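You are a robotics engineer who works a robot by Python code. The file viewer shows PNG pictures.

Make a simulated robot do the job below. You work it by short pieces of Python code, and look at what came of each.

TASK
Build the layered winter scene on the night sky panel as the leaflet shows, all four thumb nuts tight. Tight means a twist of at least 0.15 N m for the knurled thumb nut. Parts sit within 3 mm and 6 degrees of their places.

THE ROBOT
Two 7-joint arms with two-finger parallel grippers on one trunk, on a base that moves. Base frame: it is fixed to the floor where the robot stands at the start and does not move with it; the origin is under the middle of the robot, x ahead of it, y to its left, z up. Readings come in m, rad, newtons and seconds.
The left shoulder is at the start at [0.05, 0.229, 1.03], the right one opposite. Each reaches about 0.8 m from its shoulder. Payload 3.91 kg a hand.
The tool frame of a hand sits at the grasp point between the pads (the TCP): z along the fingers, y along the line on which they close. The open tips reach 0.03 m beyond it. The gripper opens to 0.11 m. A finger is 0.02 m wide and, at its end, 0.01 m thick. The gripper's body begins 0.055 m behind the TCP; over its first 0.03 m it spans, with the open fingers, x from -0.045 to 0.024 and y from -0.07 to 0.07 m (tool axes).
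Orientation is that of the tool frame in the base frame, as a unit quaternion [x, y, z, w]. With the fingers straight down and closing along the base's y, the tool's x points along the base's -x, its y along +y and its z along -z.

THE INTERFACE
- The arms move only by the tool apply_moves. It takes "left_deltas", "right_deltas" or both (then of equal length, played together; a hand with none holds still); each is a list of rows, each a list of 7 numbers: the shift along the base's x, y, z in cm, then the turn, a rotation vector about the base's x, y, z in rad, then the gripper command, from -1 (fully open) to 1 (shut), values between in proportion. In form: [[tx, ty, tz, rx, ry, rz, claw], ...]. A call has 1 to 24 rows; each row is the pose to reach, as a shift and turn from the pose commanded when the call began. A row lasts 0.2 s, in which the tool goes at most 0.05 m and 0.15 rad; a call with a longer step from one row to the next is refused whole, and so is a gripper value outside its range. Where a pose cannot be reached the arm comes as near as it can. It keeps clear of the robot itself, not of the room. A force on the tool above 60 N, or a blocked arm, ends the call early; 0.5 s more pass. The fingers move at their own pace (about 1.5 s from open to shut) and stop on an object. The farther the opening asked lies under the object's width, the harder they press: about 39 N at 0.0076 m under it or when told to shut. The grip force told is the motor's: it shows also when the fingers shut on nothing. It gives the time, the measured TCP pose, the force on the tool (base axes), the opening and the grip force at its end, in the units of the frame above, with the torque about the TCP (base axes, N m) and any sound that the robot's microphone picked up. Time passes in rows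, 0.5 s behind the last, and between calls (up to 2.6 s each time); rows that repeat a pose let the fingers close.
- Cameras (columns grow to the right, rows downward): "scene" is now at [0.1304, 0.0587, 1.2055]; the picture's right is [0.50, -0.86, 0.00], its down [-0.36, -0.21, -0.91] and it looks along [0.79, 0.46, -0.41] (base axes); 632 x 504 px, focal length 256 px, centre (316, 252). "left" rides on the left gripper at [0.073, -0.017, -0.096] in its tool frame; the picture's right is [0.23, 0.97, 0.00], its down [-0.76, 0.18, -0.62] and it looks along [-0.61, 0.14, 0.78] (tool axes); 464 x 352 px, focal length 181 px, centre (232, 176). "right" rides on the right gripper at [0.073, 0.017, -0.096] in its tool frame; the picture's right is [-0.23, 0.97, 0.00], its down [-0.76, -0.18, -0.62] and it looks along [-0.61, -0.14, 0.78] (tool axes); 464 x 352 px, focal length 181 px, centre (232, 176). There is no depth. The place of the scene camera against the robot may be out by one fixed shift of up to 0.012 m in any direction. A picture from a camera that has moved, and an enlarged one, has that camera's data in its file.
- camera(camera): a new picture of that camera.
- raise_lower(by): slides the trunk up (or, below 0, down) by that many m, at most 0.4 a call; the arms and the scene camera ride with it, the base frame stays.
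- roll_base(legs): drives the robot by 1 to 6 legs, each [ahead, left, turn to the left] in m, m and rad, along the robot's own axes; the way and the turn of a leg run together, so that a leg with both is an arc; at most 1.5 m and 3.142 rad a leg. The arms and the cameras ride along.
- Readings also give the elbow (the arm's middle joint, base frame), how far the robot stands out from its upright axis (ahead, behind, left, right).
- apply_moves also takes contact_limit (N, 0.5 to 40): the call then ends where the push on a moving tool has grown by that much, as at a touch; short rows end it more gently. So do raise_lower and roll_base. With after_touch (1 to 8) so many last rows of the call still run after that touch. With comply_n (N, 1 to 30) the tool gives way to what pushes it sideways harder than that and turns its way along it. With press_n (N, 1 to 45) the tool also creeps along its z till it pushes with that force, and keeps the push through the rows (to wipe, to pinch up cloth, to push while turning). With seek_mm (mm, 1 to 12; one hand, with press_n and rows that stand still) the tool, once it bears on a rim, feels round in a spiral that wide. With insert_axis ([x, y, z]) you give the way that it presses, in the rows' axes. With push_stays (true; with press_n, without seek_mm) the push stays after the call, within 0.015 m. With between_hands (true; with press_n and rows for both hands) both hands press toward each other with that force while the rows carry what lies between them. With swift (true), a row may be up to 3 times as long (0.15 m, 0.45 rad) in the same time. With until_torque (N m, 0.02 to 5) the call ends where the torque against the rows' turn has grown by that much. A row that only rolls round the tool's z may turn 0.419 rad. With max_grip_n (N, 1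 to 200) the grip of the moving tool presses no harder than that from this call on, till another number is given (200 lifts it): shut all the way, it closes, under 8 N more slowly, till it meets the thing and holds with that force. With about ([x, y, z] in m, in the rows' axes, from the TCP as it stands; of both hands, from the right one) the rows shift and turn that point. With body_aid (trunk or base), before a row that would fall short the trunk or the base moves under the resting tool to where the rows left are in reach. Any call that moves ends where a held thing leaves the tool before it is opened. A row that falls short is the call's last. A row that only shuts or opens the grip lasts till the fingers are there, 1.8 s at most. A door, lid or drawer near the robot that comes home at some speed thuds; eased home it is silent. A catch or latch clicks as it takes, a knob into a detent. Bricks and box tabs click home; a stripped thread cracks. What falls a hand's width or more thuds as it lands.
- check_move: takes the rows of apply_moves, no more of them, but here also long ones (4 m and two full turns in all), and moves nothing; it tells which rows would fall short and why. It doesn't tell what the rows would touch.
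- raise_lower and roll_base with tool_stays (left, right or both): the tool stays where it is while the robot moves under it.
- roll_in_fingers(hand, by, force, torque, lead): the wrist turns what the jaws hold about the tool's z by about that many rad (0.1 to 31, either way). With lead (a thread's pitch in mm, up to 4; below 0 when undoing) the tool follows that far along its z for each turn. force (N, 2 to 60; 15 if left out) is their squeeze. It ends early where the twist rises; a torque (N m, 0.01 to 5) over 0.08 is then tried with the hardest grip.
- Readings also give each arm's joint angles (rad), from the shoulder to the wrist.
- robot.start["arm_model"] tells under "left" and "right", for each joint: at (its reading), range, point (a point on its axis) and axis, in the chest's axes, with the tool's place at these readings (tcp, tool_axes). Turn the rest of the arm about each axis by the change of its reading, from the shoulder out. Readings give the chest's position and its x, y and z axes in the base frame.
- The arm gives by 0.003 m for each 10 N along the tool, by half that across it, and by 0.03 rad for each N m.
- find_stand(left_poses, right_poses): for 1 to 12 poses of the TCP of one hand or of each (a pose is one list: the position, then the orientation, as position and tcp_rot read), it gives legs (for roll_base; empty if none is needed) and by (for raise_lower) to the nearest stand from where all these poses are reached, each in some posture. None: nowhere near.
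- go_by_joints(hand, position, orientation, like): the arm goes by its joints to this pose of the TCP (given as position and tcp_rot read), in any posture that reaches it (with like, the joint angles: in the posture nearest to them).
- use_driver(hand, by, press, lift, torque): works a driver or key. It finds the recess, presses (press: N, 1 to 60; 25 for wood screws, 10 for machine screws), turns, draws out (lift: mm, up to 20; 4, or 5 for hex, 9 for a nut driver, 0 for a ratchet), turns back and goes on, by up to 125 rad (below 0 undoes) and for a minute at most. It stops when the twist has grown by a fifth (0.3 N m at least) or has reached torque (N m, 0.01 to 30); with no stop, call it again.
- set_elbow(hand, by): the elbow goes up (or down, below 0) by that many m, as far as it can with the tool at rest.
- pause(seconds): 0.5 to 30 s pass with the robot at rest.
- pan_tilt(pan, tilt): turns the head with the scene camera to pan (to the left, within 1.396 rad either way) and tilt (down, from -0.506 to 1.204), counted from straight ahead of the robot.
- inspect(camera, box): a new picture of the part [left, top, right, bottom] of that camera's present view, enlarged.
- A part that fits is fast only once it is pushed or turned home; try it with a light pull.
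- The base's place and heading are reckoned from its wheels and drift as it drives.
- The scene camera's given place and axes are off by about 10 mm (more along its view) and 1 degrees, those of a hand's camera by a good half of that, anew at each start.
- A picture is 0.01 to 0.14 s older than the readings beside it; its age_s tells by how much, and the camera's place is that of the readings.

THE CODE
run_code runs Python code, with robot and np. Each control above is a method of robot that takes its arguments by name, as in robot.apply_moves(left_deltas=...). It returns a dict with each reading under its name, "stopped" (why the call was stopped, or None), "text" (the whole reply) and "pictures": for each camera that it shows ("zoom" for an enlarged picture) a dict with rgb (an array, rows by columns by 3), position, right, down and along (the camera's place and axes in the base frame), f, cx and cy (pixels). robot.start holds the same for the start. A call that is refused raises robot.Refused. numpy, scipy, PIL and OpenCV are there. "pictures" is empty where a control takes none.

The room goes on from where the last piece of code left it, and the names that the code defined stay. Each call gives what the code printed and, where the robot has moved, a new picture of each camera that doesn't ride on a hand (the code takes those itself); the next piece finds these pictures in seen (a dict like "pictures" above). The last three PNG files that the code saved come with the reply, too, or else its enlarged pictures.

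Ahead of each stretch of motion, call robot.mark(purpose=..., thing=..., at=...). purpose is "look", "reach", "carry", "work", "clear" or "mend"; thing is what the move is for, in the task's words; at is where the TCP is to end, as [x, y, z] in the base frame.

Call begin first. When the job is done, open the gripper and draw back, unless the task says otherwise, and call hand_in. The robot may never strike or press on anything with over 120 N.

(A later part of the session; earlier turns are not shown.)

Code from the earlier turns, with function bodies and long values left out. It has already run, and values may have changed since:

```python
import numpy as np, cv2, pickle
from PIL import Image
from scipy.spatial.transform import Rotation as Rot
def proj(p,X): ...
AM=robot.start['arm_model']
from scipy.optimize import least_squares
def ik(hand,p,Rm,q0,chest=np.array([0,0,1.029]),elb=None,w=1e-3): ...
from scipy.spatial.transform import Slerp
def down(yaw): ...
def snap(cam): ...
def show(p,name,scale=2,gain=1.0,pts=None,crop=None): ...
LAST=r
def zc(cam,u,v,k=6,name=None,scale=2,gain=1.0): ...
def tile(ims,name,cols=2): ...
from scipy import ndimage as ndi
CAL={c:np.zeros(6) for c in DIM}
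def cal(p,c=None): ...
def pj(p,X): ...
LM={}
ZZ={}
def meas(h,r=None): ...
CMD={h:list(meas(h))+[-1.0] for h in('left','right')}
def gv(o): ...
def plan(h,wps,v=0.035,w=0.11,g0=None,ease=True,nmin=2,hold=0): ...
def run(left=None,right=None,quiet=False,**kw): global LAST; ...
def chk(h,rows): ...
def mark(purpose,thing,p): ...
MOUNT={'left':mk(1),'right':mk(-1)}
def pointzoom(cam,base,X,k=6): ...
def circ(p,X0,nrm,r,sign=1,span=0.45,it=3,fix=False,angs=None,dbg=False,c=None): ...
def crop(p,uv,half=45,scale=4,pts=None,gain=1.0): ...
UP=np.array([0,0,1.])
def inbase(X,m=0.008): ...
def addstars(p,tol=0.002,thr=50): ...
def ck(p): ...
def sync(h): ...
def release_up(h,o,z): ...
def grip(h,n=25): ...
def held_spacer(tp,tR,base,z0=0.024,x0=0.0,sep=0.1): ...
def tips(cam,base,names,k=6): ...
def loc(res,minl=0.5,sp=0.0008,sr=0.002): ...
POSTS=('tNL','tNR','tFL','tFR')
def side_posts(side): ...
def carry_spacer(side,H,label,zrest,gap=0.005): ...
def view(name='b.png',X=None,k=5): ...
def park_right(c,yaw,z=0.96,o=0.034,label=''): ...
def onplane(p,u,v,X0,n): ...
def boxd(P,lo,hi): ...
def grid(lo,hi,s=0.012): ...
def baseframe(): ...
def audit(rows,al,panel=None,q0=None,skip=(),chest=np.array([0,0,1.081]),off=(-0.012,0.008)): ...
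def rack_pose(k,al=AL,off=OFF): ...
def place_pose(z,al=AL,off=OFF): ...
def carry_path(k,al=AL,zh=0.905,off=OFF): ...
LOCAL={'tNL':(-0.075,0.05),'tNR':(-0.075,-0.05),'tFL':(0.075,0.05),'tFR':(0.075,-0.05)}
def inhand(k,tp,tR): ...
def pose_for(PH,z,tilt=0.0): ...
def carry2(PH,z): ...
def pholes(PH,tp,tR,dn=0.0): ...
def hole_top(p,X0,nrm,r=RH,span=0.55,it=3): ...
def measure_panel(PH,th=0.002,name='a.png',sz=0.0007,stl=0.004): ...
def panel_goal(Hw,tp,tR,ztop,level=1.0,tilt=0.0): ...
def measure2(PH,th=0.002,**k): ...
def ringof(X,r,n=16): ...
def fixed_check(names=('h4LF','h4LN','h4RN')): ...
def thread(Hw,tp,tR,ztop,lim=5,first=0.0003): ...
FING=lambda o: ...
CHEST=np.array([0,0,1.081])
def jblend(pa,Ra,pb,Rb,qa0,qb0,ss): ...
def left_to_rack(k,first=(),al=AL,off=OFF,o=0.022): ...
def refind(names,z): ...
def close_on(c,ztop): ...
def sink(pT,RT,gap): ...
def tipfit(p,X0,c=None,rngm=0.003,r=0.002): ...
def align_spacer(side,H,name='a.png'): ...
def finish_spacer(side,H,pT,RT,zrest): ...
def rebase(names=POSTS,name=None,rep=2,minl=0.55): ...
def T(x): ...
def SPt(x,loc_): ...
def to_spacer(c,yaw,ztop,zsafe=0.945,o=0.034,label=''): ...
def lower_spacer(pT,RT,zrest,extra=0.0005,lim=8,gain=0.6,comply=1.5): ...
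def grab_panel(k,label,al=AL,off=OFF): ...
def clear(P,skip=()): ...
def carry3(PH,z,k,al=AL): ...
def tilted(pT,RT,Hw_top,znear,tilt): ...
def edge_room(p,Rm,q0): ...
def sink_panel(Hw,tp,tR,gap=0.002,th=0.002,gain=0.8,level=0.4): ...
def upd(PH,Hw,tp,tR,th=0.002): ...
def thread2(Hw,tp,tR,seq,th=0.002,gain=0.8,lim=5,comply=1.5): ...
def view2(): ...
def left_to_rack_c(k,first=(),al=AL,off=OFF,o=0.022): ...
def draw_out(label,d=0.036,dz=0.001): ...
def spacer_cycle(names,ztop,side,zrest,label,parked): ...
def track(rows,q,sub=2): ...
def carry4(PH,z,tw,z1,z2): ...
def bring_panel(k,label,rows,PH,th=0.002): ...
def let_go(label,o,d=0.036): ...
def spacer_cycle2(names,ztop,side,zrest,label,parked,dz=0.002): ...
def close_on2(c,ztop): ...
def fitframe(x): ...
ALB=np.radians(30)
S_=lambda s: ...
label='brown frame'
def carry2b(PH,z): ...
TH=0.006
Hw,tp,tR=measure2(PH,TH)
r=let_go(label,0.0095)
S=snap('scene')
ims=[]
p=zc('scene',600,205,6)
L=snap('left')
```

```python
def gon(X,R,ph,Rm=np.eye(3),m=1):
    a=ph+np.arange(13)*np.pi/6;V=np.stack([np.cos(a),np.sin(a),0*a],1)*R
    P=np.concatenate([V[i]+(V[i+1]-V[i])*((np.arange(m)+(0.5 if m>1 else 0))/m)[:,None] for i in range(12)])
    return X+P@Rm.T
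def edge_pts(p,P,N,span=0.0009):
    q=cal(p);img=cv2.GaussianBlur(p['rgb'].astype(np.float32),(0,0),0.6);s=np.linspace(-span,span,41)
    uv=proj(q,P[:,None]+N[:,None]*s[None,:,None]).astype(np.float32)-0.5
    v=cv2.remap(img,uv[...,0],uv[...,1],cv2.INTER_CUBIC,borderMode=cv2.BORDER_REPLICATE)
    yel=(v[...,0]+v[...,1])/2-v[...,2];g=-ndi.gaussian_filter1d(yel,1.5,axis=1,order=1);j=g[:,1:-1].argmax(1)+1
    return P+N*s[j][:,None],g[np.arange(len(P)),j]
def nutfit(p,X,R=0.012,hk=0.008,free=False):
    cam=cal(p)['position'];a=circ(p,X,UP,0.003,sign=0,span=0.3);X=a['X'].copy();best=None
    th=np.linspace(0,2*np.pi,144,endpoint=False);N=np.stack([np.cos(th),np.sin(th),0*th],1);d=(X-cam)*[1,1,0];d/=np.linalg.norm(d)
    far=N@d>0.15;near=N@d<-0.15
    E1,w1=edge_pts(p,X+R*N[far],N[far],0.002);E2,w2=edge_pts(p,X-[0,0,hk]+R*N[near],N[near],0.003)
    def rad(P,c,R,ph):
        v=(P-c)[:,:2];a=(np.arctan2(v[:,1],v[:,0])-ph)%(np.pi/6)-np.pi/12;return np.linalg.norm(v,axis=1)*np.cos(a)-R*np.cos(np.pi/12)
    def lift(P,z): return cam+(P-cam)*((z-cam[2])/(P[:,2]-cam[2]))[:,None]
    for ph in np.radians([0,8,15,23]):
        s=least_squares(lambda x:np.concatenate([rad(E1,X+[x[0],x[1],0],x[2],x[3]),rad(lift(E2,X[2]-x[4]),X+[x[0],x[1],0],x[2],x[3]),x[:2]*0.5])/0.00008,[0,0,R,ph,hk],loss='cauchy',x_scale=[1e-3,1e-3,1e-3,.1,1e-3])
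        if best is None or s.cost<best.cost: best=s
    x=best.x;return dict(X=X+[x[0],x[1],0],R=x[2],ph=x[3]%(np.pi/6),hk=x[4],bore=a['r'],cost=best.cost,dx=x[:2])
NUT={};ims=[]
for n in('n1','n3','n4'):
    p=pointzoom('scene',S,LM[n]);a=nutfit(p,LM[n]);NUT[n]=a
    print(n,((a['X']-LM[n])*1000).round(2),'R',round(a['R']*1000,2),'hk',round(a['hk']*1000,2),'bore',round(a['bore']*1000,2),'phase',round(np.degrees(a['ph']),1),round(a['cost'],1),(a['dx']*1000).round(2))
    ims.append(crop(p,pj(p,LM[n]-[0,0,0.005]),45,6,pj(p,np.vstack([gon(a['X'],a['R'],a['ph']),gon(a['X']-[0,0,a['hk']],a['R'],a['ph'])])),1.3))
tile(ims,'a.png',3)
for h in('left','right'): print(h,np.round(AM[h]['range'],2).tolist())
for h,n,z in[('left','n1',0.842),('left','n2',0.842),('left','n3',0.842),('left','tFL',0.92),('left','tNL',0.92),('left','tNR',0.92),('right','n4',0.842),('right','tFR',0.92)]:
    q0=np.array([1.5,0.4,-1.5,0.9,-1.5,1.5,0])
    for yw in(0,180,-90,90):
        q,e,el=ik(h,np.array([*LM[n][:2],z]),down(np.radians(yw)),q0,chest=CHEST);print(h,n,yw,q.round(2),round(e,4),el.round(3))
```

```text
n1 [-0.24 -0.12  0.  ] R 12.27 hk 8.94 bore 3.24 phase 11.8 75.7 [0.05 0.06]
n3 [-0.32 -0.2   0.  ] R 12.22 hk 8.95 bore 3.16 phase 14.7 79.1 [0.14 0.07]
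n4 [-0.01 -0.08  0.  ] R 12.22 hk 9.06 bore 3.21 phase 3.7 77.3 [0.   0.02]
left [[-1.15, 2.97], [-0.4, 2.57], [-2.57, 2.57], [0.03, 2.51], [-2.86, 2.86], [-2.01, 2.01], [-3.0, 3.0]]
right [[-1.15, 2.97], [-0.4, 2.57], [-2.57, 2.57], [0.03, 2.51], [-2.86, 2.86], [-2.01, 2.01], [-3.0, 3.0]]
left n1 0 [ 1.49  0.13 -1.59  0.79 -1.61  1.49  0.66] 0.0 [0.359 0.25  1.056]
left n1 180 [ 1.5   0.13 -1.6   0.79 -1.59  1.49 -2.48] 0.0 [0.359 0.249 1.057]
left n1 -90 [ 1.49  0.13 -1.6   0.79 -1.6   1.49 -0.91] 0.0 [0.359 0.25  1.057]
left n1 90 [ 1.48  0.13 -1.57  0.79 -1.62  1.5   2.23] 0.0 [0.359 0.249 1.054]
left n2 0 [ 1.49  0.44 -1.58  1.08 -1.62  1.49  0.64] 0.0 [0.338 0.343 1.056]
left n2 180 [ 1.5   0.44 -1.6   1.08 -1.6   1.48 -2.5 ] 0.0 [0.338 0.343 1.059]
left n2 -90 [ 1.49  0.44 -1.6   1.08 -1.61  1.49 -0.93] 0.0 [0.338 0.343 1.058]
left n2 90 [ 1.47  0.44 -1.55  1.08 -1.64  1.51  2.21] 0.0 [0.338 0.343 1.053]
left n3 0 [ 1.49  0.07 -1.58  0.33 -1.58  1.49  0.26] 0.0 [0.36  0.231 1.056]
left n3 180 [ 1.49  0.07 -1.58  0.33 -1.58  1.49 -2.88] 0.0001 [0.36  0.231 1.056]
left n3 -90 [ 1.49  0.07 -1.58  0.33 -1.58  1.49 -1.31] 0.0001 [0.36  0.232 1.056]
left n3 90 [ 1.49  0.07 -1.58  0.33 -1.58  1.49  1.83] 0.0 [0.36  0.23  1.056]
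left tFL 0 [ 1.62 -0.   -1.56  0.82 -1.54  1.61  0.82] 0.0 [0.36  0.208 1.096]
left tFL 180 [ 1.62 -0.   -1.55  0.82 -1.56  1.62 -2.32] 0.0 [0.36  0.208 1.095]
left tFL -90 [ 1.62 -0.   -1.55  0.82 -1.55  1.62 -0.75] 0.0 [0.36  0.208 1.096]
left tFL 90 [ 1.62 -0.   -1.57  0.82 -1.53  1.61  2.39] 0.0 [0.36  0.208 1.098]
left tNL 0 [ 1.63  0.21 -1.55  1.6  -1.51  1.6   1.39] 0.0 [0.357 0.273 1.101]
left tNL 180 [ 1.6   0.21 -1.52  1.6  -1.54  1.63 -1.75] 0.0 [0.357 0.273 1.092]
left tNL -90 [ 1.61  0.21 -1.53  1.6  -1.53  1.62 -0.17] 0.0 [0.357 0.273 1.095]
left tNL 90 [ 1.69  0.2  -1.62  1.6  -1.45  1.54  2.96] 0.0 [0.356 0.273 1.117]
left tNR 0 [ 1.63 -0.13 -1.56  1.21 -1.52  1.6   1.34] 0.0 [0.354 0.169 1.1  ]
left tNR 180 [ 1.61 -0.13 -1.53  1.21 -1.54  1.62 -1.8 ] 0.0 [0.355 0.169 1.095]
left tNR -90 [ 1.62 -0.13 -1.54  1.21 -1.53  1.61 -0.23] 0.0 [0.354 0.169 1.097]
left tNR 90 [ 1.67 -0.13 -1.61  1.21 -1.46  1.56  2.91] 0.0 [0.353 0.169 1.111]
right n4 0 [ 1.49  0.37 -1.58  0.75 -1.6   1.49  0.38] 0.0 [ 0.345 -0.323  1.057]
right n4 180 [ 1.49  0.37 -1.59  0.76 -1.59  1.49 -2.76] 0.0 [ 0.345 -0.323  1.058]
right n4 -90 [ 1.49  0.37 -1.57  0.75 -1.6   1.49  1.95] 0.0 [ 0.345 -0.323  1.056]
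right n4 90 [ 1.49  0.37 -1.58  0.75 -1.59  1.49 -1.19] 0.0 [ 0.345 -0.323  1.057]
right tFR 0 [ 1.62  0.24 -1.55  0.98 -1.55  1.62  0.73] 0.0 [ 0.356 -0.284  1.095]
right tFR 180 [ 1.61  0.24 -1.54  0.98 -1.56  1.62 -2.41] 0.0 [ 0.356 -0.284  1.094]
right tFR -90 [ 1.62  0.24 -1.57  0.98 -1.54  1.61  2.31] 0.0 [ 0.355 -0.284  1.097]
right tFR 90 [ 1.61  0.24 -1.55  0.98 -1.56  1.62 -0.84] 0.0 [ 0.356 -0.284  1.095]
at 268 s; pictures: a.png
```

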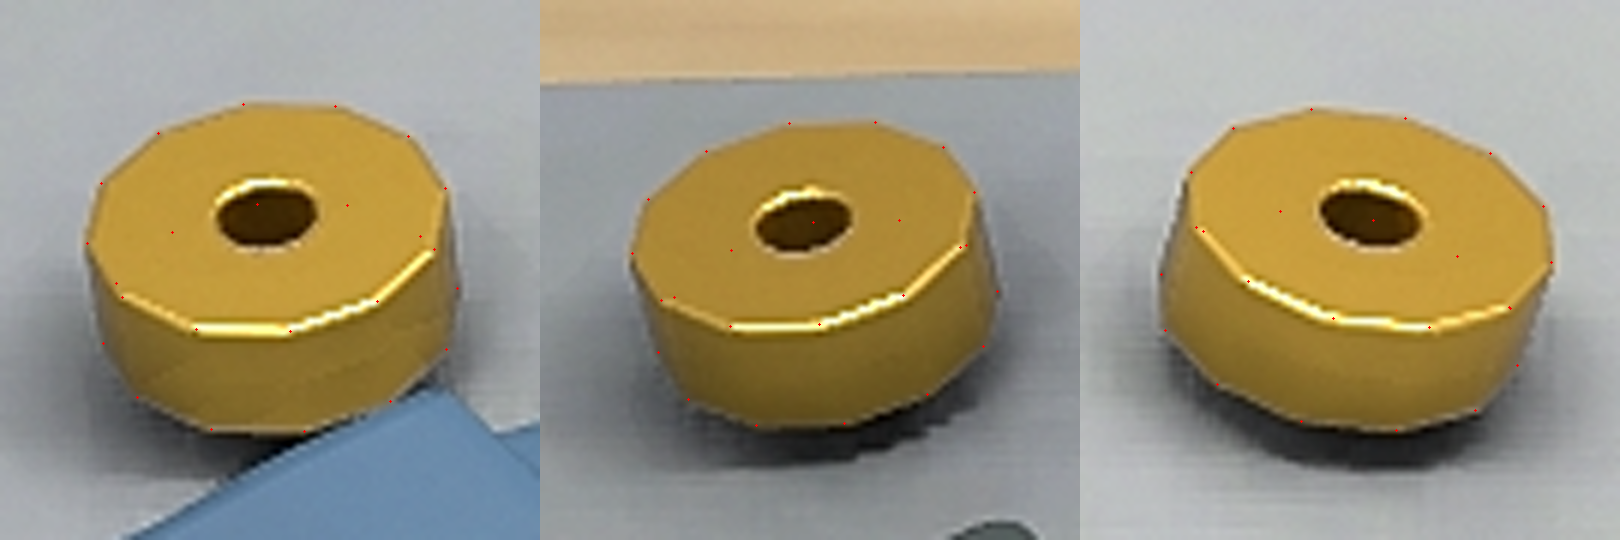

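```python
for n in NUT: LM[n]=NUT[n]['X'].copy()
def flat_yaw(n,near):
    y=NUT[n]['ph']+np.pi/12;return y+np.round((near-y)/(np.pi/6))*np.pi/6
ZG=0.8440;ON=0.036
yaw=flat_yaw('n1',0.0);Rg=down(yaw);pg=np.array([*LM['n1'][:2],ZG]);sync('left');p_,R_,g_=CMD['left']
sl=Slerp([0,1],Rot.from_matrix([R_,Rg]));S_=lambda s:sl(s).as_matrix()
w=[(np.array([0.485,0.062,0.925]),S_(0.15),gv(0.02)),(np.array([0.535,0.085,0.935]),S_(0.55),gv(ON)),(np.array([0.595,0.086,0.91]),S_(0.95),gv(ON)),(pg+[0,0,0.035],Rg,gv(ON)),(pg,Rg,gv(ON))]
rows=plan('left',w,v=0.022,w=0.11)
audit(rows,ALB);print(np.degrees(yaw),len(rows),chk('left',rows),track(rows,np.array(LAST['left_joint angles'])))
print([round(float(min(d.min() for d in clear(p+FING(0.055*(1-g))@Rm.T).values())),4) for p,Rm,g in rows])
```

```text
close: {} q [ 1.36  0.11 -1.25  0.79 -1.93  1.63  0.58] elbow [0.355 0.245 1.023]
-3.208731923991622 20 every row is in reach (array([ 1.3673,  0.1136, -1.2617,  0.7904, -1.9148,  1.6257,  0.5796]), np.float64(0.13489540820179202))
[0.0652, 0.0701, 0.0768, 0.0774, 0.0732, 0.0688, 0.0654, 0.062, 0.0593, 0.0549, 0.0489, 0.0447, 0.0435, 0.0447, 0.0473, 0.0498, 0.0346, 0.0147, 0.0054, 0.0043]
at 268 s; pictures: scene
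```

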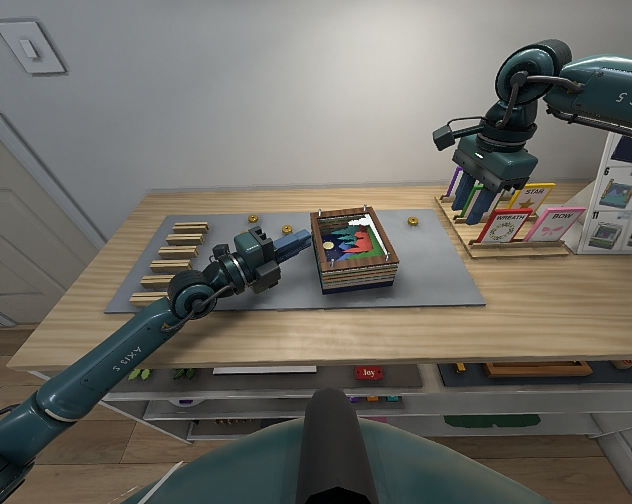

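```python
label='thumb nut for the far left post'
w[-1]=(pg+[0,0,0.002],Rg,gv(ON));rows=plan('left',w,v=0.022,w=0.11)
mark('reach',label,pg);r=run(left=rows);assert not r['stopped']
tp,tR,L=sync('left');print('nut in tool',(tR.T@(LM['n1']-tp)*1000).round(1),(Rot.from_matrix(tR@Rg.T).as_rotvec()*1000).round(1))
p=pointzoom('left',L,LM['n1'],4);S=snap('scene');ps=pointzoom('scene',S,LM['n1']+[0,0,0.02])
a=NUT['n1'];fing=lambda tp,tR,o:[tp+tR@[sx*0.01,sy*o/2,z] for sx in(1,-1) for sy in(1,-1) for z in(0.03,0.02,0.01,0.0)]
F=fing(tp,tR,r['left_opening'])
show(p,'a.png',2,pts=pj(p,np.vstack([gon(a['X'],a['R'],a['ph']),[a['X']],F])));show(ps,'b.png',2,pts=pj(ps,np.vstack([gon(a['X'],a['R'],a['ph']),[a['X']],F])))
```

```text
left p [0.6051 0.0835 0.8469] err mm [-2.4  1.2  0.9] rot mrad [-3.9  0.9  8.2] F [ 0.2 -0.1  0.1] T [0.01 0.02 0.02] open 0.0355 0.1 elbow [0.356 0.25  1.021] q [ 1.36  0.13 -1.26  0.83 -1.91  1.64  0.61]
t 272.0 chest [ 0.0012 -0.0007  1.0809] stopped None
  | left joints allow a turn about the tool's z of: [3.491, -2.443]
  | stops so far: 1
nut in tool [ 0.5  1.3 25.1] [-2.7  0.1  8.4]
at 272 s; pictures: scene, a.png, b.png
```

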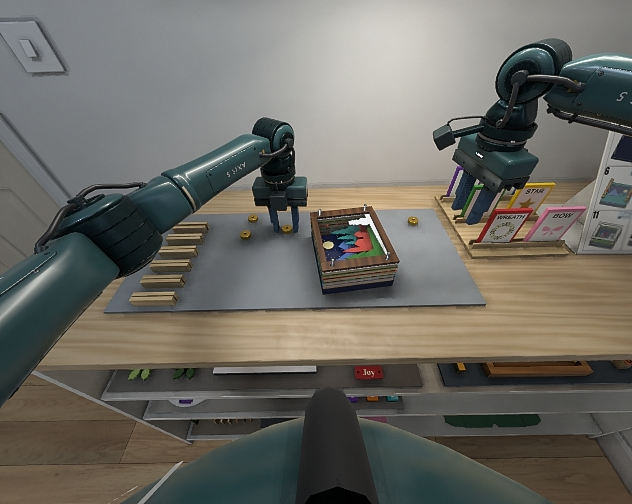

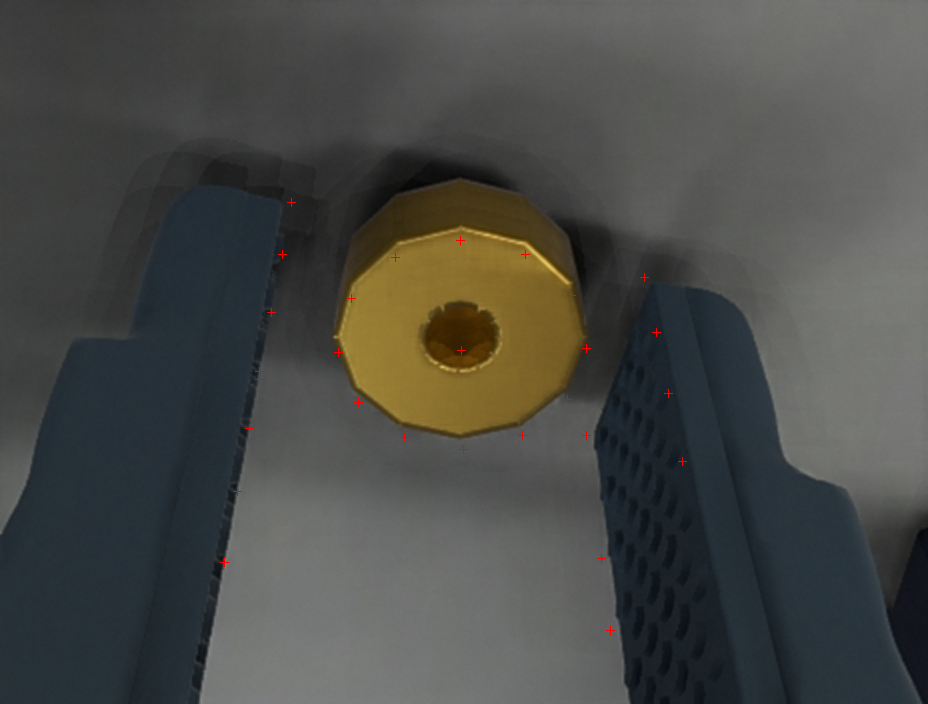

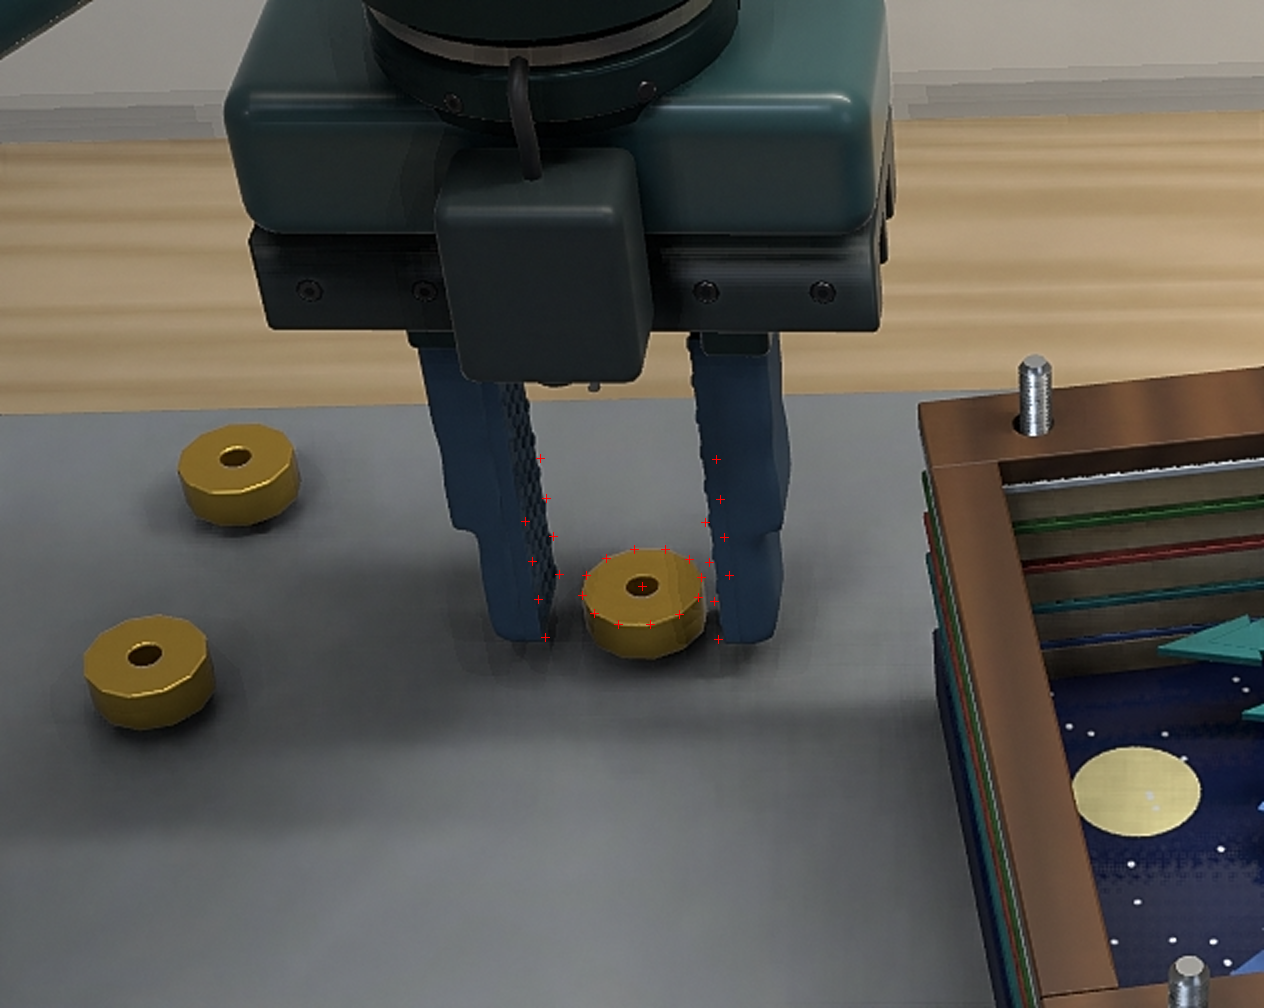

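```python
def bore(p,X0,nrm=UP,r=0.0032):
    q=cal(p);img=cv2.GaussianBlur(p['rgb'].astype(np.float32),(0,0),0.8).mean(2);nrm=np.array(nrm,float)
    e1=np.cross(nrm,[0,1,0.01]);e1/=np.linalg.norm(e1);e2=np.cross(nrm,e1);th=np.linspace(0,2*np.pi,36,endpoint=False);dirs=np.cos(th)[:,None]*e1+np.sin(th)[:,None]*e2
    def samp(P):
        uv=proj(q,P).astype(np.float32)-0.5;return cv2.remap(img,uv[...,0],uv[...,1],cv2.INTER_LINEAR,borderMode=cv2.BORDER_REPLICATE)
    g=np.linspace(-0.006,0.006,61);O=np.stack(np.meshgrid(g,g),-1).reshape(-1,2);C=X0+O[:,:1]*e1+O[:,1:]*e2
    sc=np.tanh((samp(C[:,None]+dirs*r*1.3)-samp(C[:,None]+dirs*r*0.72))/25).mean(1)
    return circ(p,C[sc.argmax()],nrm,0.003,sign=1,span=0.25)
def nut_hand(h,ztop=None,ez=None,name='a.png'):
    tp,tR,L=sync(h);X0=tp+tR@[0,0,ez if ztop is None else tp[2]-ztop]
    p=pointzoom(h,L,X0,6);a=bore(p,X0,-tR[:,2]);e=tR.T@(a['X']-tp)
    print('nut in tool',(e*1000).round(2),'inl',round(a['inl'],2),'r',round(a['r']*1000,2))
    if name: show(p,name,2,gain=1.3,pts=np.vstack([a['ring'],pj(p,[a['X']+0.0122*(np.cos(t)*tR[:,0]+np.sin(t)*tR[:,1]) for t in np.radians(np.arange(15,360,30))])]))
    return e,a,p
EZ=0.0220
def close_nut(h,n,yaw,gain=0.8):
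    e,a,p=nut_hand(h,ztop=LM[n][2],name=None);tp,tR,_=CMD[h]
    assert a['inl']>0.6 and abs(e[0])<0.005 and abs(e[1])<0.005 and abs(e[2]-EZ)<0.006
    pg=tp+tR@(np.array([e[0],e[1],e[2]-EZ])*gain);Rn=Rot.from_rotvec(Rot.from_matrix(down(yaw)@tR.T).as_rotvec()*0.6).as_matrix()@tR
    r=run(**{h:[(pg,Rn,gv(0.032))]*2+[(pg,Rn,1.0)]*3},max_grip_n=20);return r
r=close_nut('left','n1',yaw)
e,a,p=nut_hand('left',ztop=LM['n1'][2])
S=snap('scene');ps=pointzoom('scene',S,LM['n1']+[0,0,0.01]);tp,tR,_=CMD['left'];b=bore(ps,LM['n1']);print('scene: nut moved',((b['X']-LM['n1'])*1000).round(2),'in tool',(tR.T@(b['X']-tp)*1000).round(2))
Image.fromarray(crop(ps,b['uv'],80,5,np.vstack([b['ring'],pj(ps,fing(tp,tR,0.024))]),1.4)).save('b.png')
```

```text
nut in tool [ 2.17  0.77 25.12] inl 0.82 r 3.9
left p [0.6068 0.0822 0.8443] err mm [-1.9 -0.8  0.2] rot mrad [ 5.4  1.  -9.3] F [ 0.1 -0.9  0.2] T [ 0.01  0.02 -0.04] open 0.0234 16.8 elbow [0.358 0.248 1.024] q [ 1.37  0.12 -1.26  0.8  -1.92  1.63  0.59]
t 273.6 chest [ 0.0011 -0.0007  1.0809] stopped None
  | left joints allow a turn about the tool's z of: [3.491, -2.443]
  | stops so far: 1
nut in tool [-0.56  0.11 24.33] inl 0.79 r 3.96
scene: nut moved [0.06 0.1  0.  ] in tool [-1.53  0.61 24.33]
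at 274 s; pictures: scene, a.png, b.png
```

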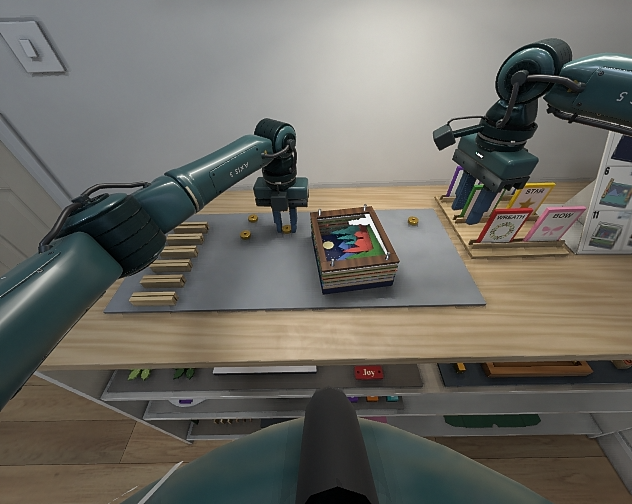

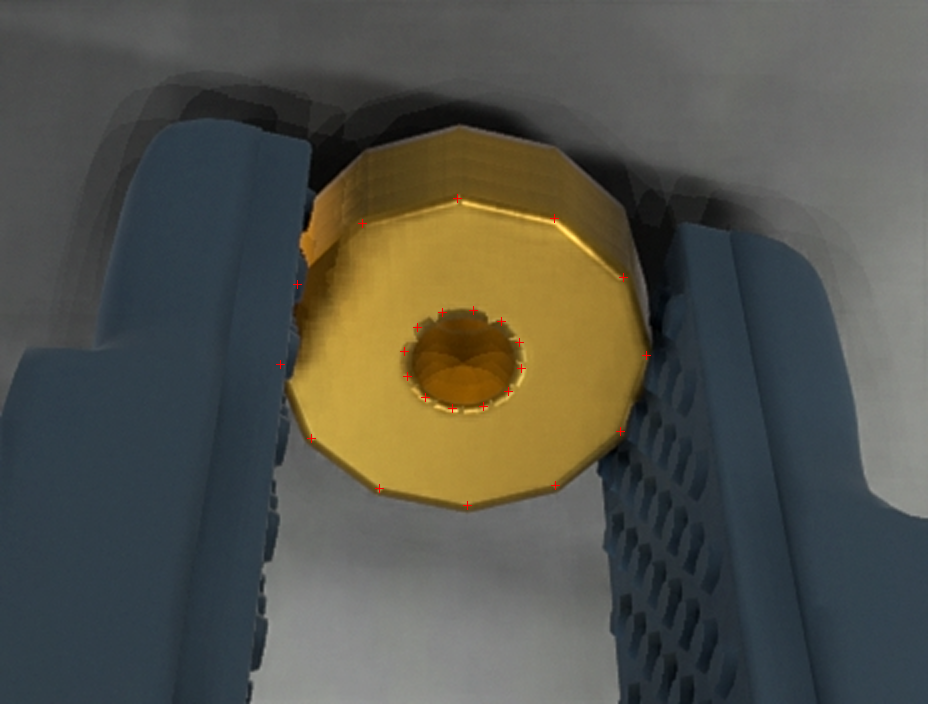

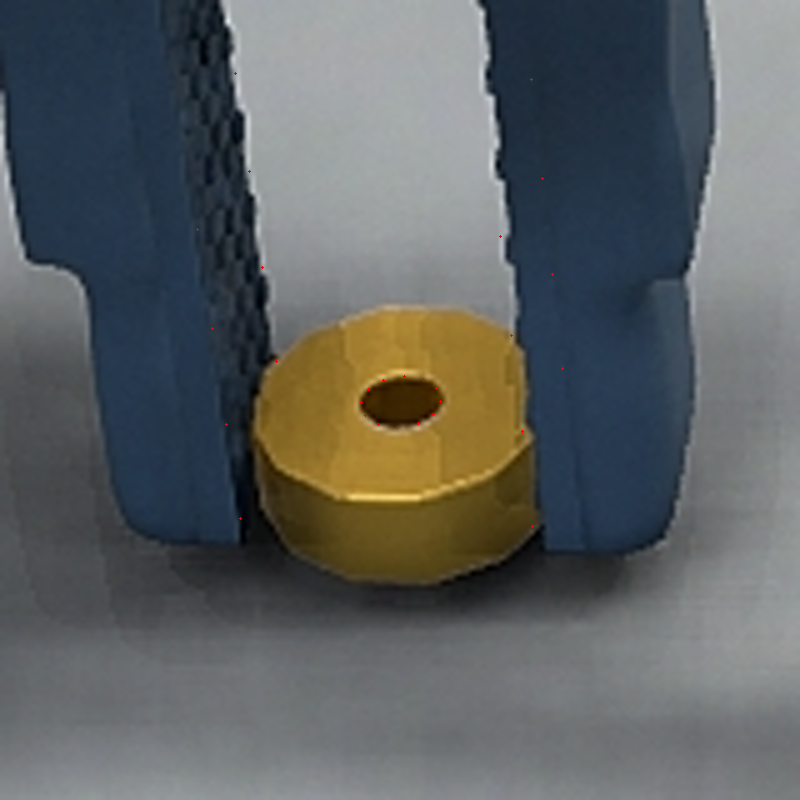

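```python
HN=0.012;ZF=ZZ['zbase']+0.056
E={'left':np.array([0.00025,0.0,0.0230])}
def carry_nut(h,post,yaw,label,gap=0.007,v=0.03):
    p0_,R0_,_=CMD[h];RT=down(yaw);pT=LM[post]+[0,0,HN+gap]-RT@E[h];d=pT-p0_;d[2]=0;d/=np.linalg.norm(d)
    mark('carry',label,pT-[0,0,gap+0.001])
    return plan(h,[(p0_+[0,0,0.04],R0_,1),(np.array([p0_[0],p0_[1],0.945])+d*0.012,R0_,1),(pT-d*0.015+[0,0,0.012],RT,1),(pT,RT,1)],v=v)
rebase()
rows=carry_nut('left','tFL',np.radians(0),label);assert 'every' in chk('left',rows)
r=run(left=rows);assert not r['stopped']
tp,tR,L=sync('left');X=tp+tR@E['left'];print(((X-LM['tFL'])*1000).round(1))
c,Rv,Uv=baseframe();FC={n:np.array([*(c+np.sign(LOCAL[n][0])*0.0845*Rv+np.sign(LOCAL[n][1])*0.0695*Uv)[:2],ZF]) for n in POSTS}
p=pointzoom('left',L,X-[0,0,0.012],4);S=snap('scene');ps=pointzoom('scene',S,X)
mk_=np.vstack([ringof(np.array([*LM['tFL'][:2],ZF]),0.003),[FC['tFL']],[X],[LM['tFL']]])
show(p,'a.png',2,gain=1.3,pts=pj(p,mk_));Image.fromarray(crop(ps,pj(ps,X-[0,0,0.012]),90,5,pj(ps,mk_),1.3)).save('b.png');show(L,'c.png',2,pts=pj(L,[LM[n] for n in POSTS]))
```

```text
base moved [0.14 0.05] 0.4 mrad; res {'tNL': [0.01, 0.05], 'tNR': [-0.0, -0.0], 'tFL': [-0.09, 0.04], 'tFR': [0.08, -0.09]}
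left p [0.5736 0.0013 0.936 ] err mm [-3.9 -0.3 -2.8] rot mrad [-6.7 -2.7  1.2] F [-0.4  0.9  0. ] T [-0.01  0.02 -0.02] open 0.0234 17.1 elbow [0.36  0.208 1.066] q [ 1.5  -0.01 -1.23  0.87 -1.85  1.78  0.83]
t 275.7 chest [ 0.0012 -0.0006  1.0809] stopped None
  | left joints allow a turn about the tool's z of: [3.84, -2.269]
  | stops so far: 1
[-0.5  0.7 15.2]
at 276 s; pictures: scene, a.png, b.png, c.png
```

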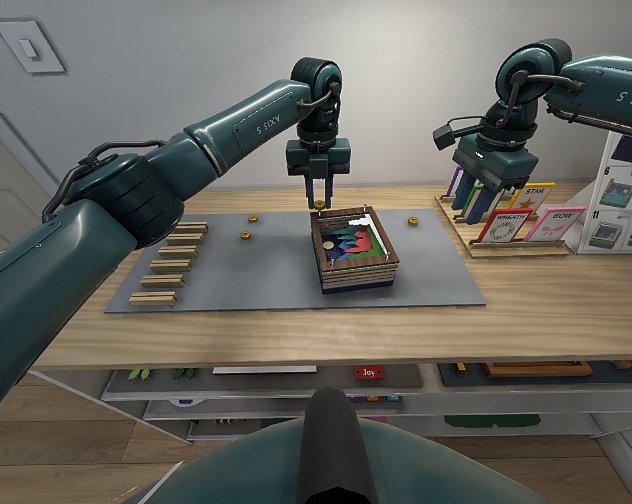

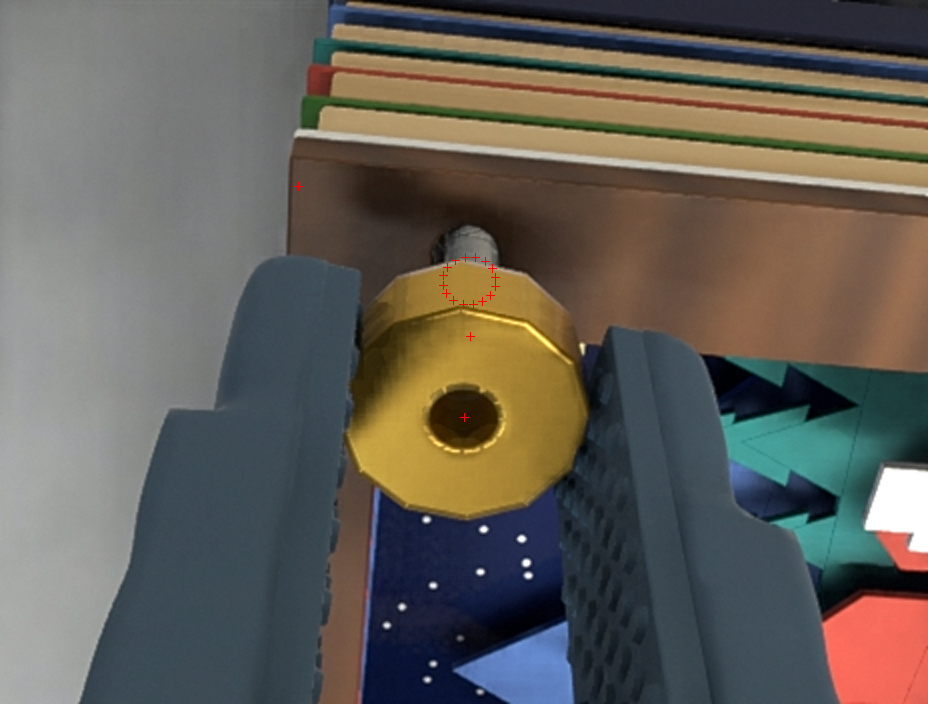

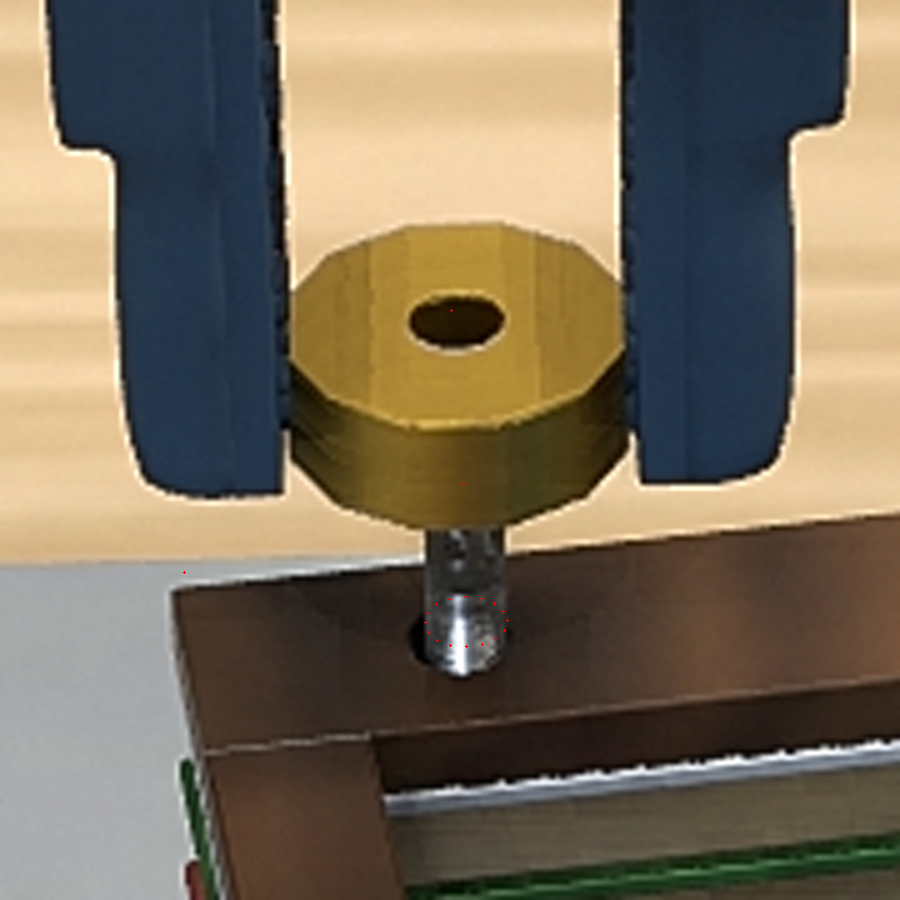

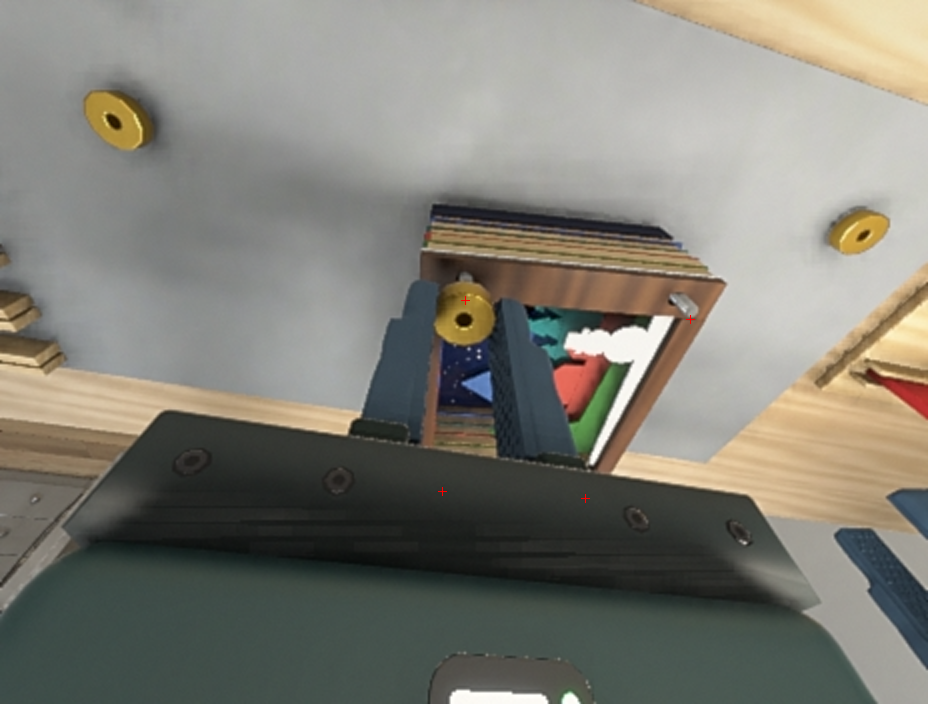

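```python
S=snap('scene');p=pointzoom('scene',S,LM['n2']);NUT['n2']=nutfit(p,LM['n2']);print('n2',((NUT['n2']['X']-LM['n2'])*1000).round(2),np.degrees(NUT['n2']['ph']),NUT['n2']['cost']);LM['n2']=NUT['n2']['X'].copy()
LOOSE={'n2','n3','n4'}
def locate_nut(h,post,name='a.png',held=True):
    tp,tR,L=sync(h);pm,Rm_=meas(h,LAST);S=snap('scene');X0=tp+tR@E[h];ims=[];hob=[]
    ph=pointzoom(h,L,X0);a=bore(ph,X0,-tR[:,2]);Eh=tR.T@(a['X']-tp);ims.append(crop(ph,a['uv'],45,4,a['ring'],1.3))
    ps=pointzoom('scene',S,X0);b=bore(ps,X0);ims.append(crop(ps,b['uv'],45,4,b['ring'],1.3))
    for n in [n for n in POSTS if n!=post]+sorted(LOOSE):
        uv=pj(L,LM[n]);v=tR.T@(LM[n]-tp)
        if not(10<uv[0]<454 and 10<uv[1]<200): continue
        p=zc(h,uv[0],uv[1]);o=tipfit(p,LM[n],rngm=0.005) if n in POSTS else bore(p,LM[n]);ims.append(crop(p,o['uv'],45,4,o['ring']))
        if o['inl']>0.6: hob.append((p,n,o))
    tile(ims,name,5)
    def T(x): return tp+x[:3],Rot.from_rotvec(x[3:]).as_matrix()@tR
    def f(x):
        t,Rm=T(x);e=[(pj(ps,t+Rm@Eh)-b['uv'])/0.3]
        e+=[(pj(p,tp+tR@(Rm.T@(LM[n]-t)))-o['uv'])/(1.0 if n in POSTS else 2.0) for p,n,o in hob]
        return np.concatenate(e+[(x[:3]-(pm-tp)/2)/.002,x[3:]/0.004])
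    s=least_squares(f,np.zeros(6),x_scale=1e-3);t,Rm=T(s.x);X=t+Rm@Eh;C=np.linalg.inv(s.jac.T@s.jac)
    print('in hand',(Eh*1000).round(2),'inl',round(a['inl'],2),round(b['inl'],2),[(n,round(o['inl'],2)) for p,n,o in hob],'res',s.fun.round(1))
    print('nut top - tip: cam',((tp+tR@Eh-LM[post])*1000).round(2),'reading',((pm+Rm_@Eh-LM[post])*1000).round(2),'fit',((X-LM[post])*1000).round(2),'sd',(np.sqrt(np.diag(C))*1000).round(2),'tilt',(Rm[:2,2]*1000).round(1))
    CMD[h][0]=t.copy();CMD[h][1]=Rm.copy();E[h]=Eh
    return X,t,Rm
X,t,Rm=locate_nut('left','tFL')
```

```text
n2 [-0.37 -0.16  0.  ] 28.224369771288877 67.17128953633909
in hand [ 0.1   0.15 23.  ] inl 0.65 0.78 [('tFR', 0.9), ('n2', 0.83), ('n4', 0.79)] res [-0.4  1.2 -1.4  0.1  1.5 -0.  -0.3 -0.7 -0.4  0.2  0.2 -0.6  1.4  0. ]
nut top - tip: cam [-0.62  0.52 15.2 ] reading [-3.96 -0.6  16.19] fit [-3.21  0.4  16.05] sd [0.18 0.11 0.12 1.03 2.15 0.99] tilt [ 0.3 -9.7]
at 276 s; pictures: a.png
```

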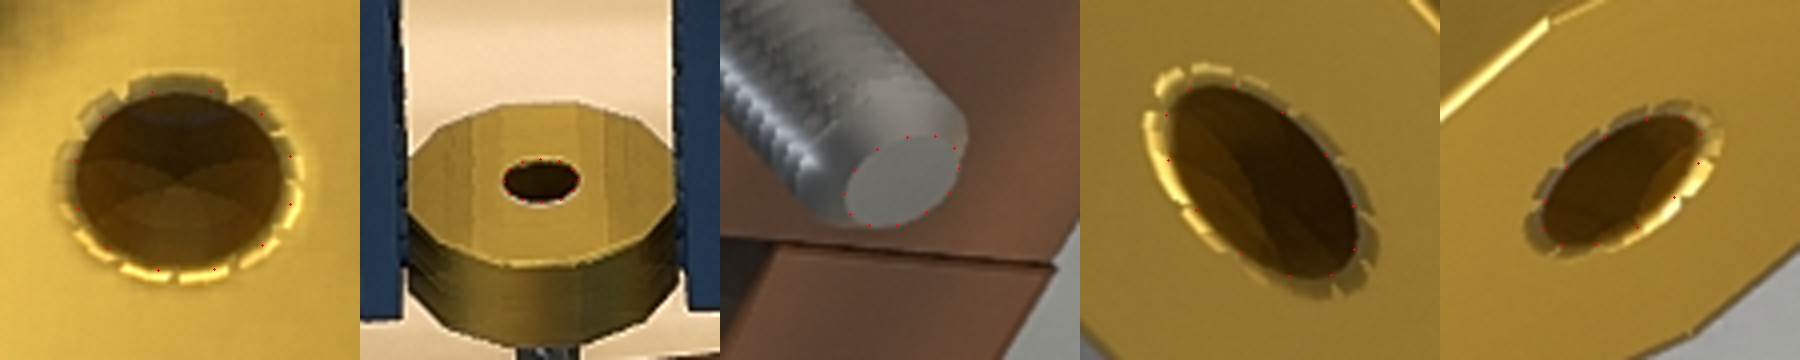

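```python
def nudge(h,post,X,gap=0.002,gain=0.8,lev=0.6):
    t,Rm,g=CMD[h];Rl=down(np.arctan2(Rm[1,0],Rm[0,0]));Rn=Rot.from_rotvec(Rot.from_matrix(Rl@Rm.T).as_rotvec()*lev).as_matrix()@Rm
    Xn=X+gain*(LM[post]-X);Xn[2]=LM[post][2]+HN+gap
    return Xn-Rn@E[h],Rn
pn,Rn=nudge('left','tFL',X)
r=run(left=plan('left',[(pn,Rn,1.0)],v=0.003,ease=False),quiet=True)
X,t,Rm=locate_nut('left','tFL')
```

```text
in hand [ 0.26  0.01 23.  ] inl 0.61 0.86 [('tFR', 0.92), ('n2', 0.83), ('n4', 0.88)] res [-0.4  1.  -1.3 -0.   1.2  0.  -0.1 -0.6  0.2  0.4  0.1 -0.3  0.8  0.4]
nut top - tip: cam [-0.61 -0.95 15.52] reading [-0.66 -1.03 15.19] fit [-0.36 -0.24 15.59] sd [0.18 0.11 0.12 1.04 2.21 1.  ] tilt [ 0.3 -0.6]
at 276 s; pictures: scene, a.png
```

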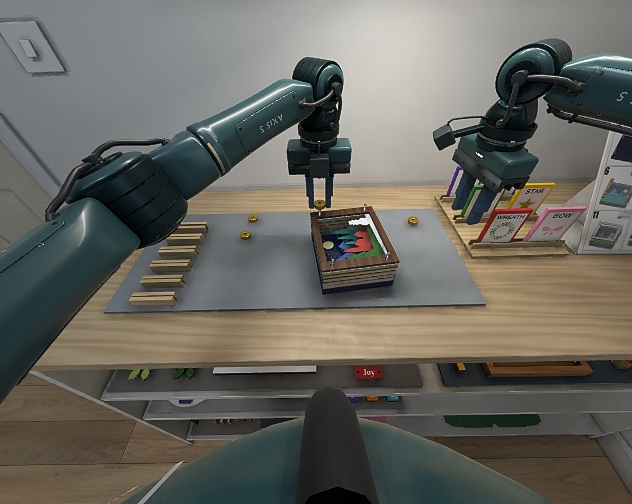

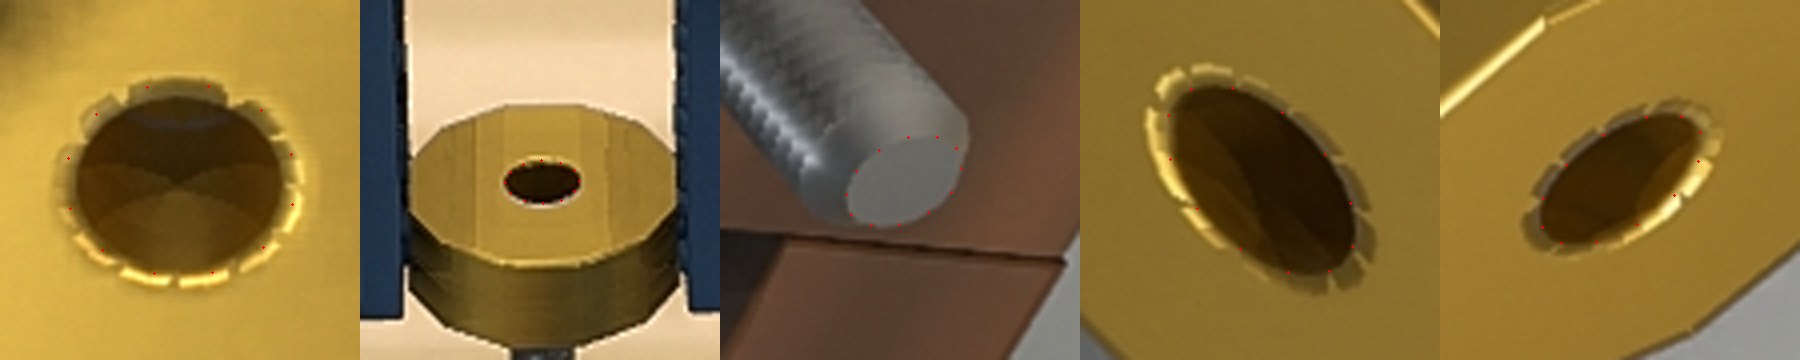

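```python
def set_nut(h,post,X,depth=0.005,lim=3.0):
    pn,Rn=nudge(h,post,X,gap=0.0,gain=0.7,lev=0.5);z0=CMD[h][0][2]
    zs=np.arange(min(z0-0.001,pn[2]+0.001),pn[2]-depth-1e-6,-0.001)
    return run(**{h:[(np.array([pn[0],pn[1],z]),Rn,1.0) for z in zs]},contact_limit=lim,comply_n=1.5)
r=set_nut('left','tFL',X)
X,t,Rm=locate_nut('left','tFL')
```

```text
left p [ 0.5776 -0.0003  0.9254] err mm [ 0.2 -1.8 -1.4] rot mrad [ 1.8 -2.2 -4.1] F [-0.3  0.3  0. ] T [0.02 0.02 0.01] open 0.0234 17.3 elbow [0.362 0.203 1.063] q [ 1.5  -0.02 -1.24  0.83 -1.86  1.76  0.82]
t 278.0 chest [ 0.0011 -0.0007  1.0809] stopped None
  | left joints allow a turn about the tool's z of: [3.84, -2.269]
  | stops so far: 1
in hand [ 0.02  0.11 23.  ] inl 0.76 0.83 [('tFR', 0.85), ('n2', 0.82), ('n4', 0.83)] res [-0.5  1.6 -1.7 -0.1  1.8  0.  -0.4 -0.7  0.1  0.7  0.4 -0.6  1.6 -0.1]
nut top - tip: cam [ 0.89 -1.03  6.68] reading [-0.06 -1.98  5.59] fit [ 0.41 -0.21  6.96] sd [0.17 0.11 0.12 1.03 2.23 0.97] tilt [-0.7 -1.5]
at 278 s; pictures: scene, a.png
```

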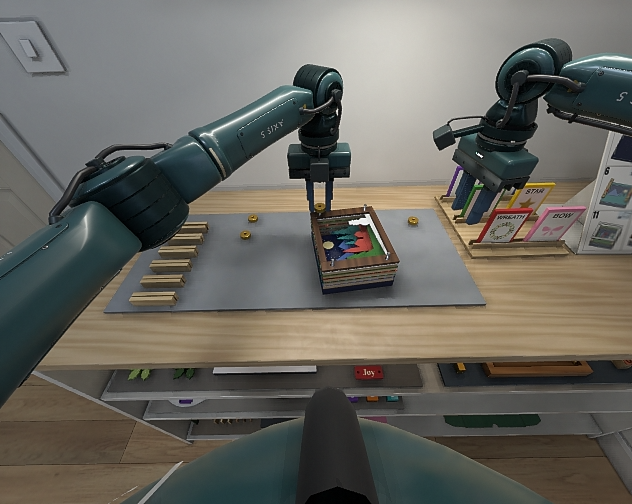

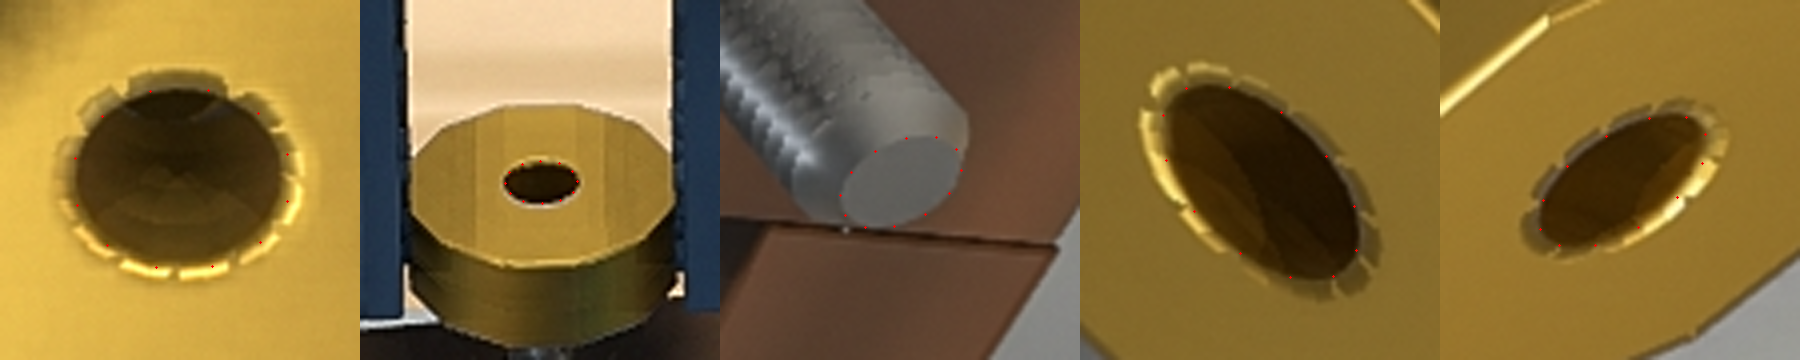

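```python
S=snap('scene');ps=pointzoom('scene',S,X);Image.fromarray(crop(ps,pj(ps,X-[0,0,0.012]),90,5,pj(ps,[X,LM['tFL']]),1.4)).save('b.png')
L=snap('left');p=pointzoom('left',L,X-[0,0,0.006],5);show(p,'a.png',2,gain=1.5)
```

```text
at 278 s; pictures: b.png, a.png
```

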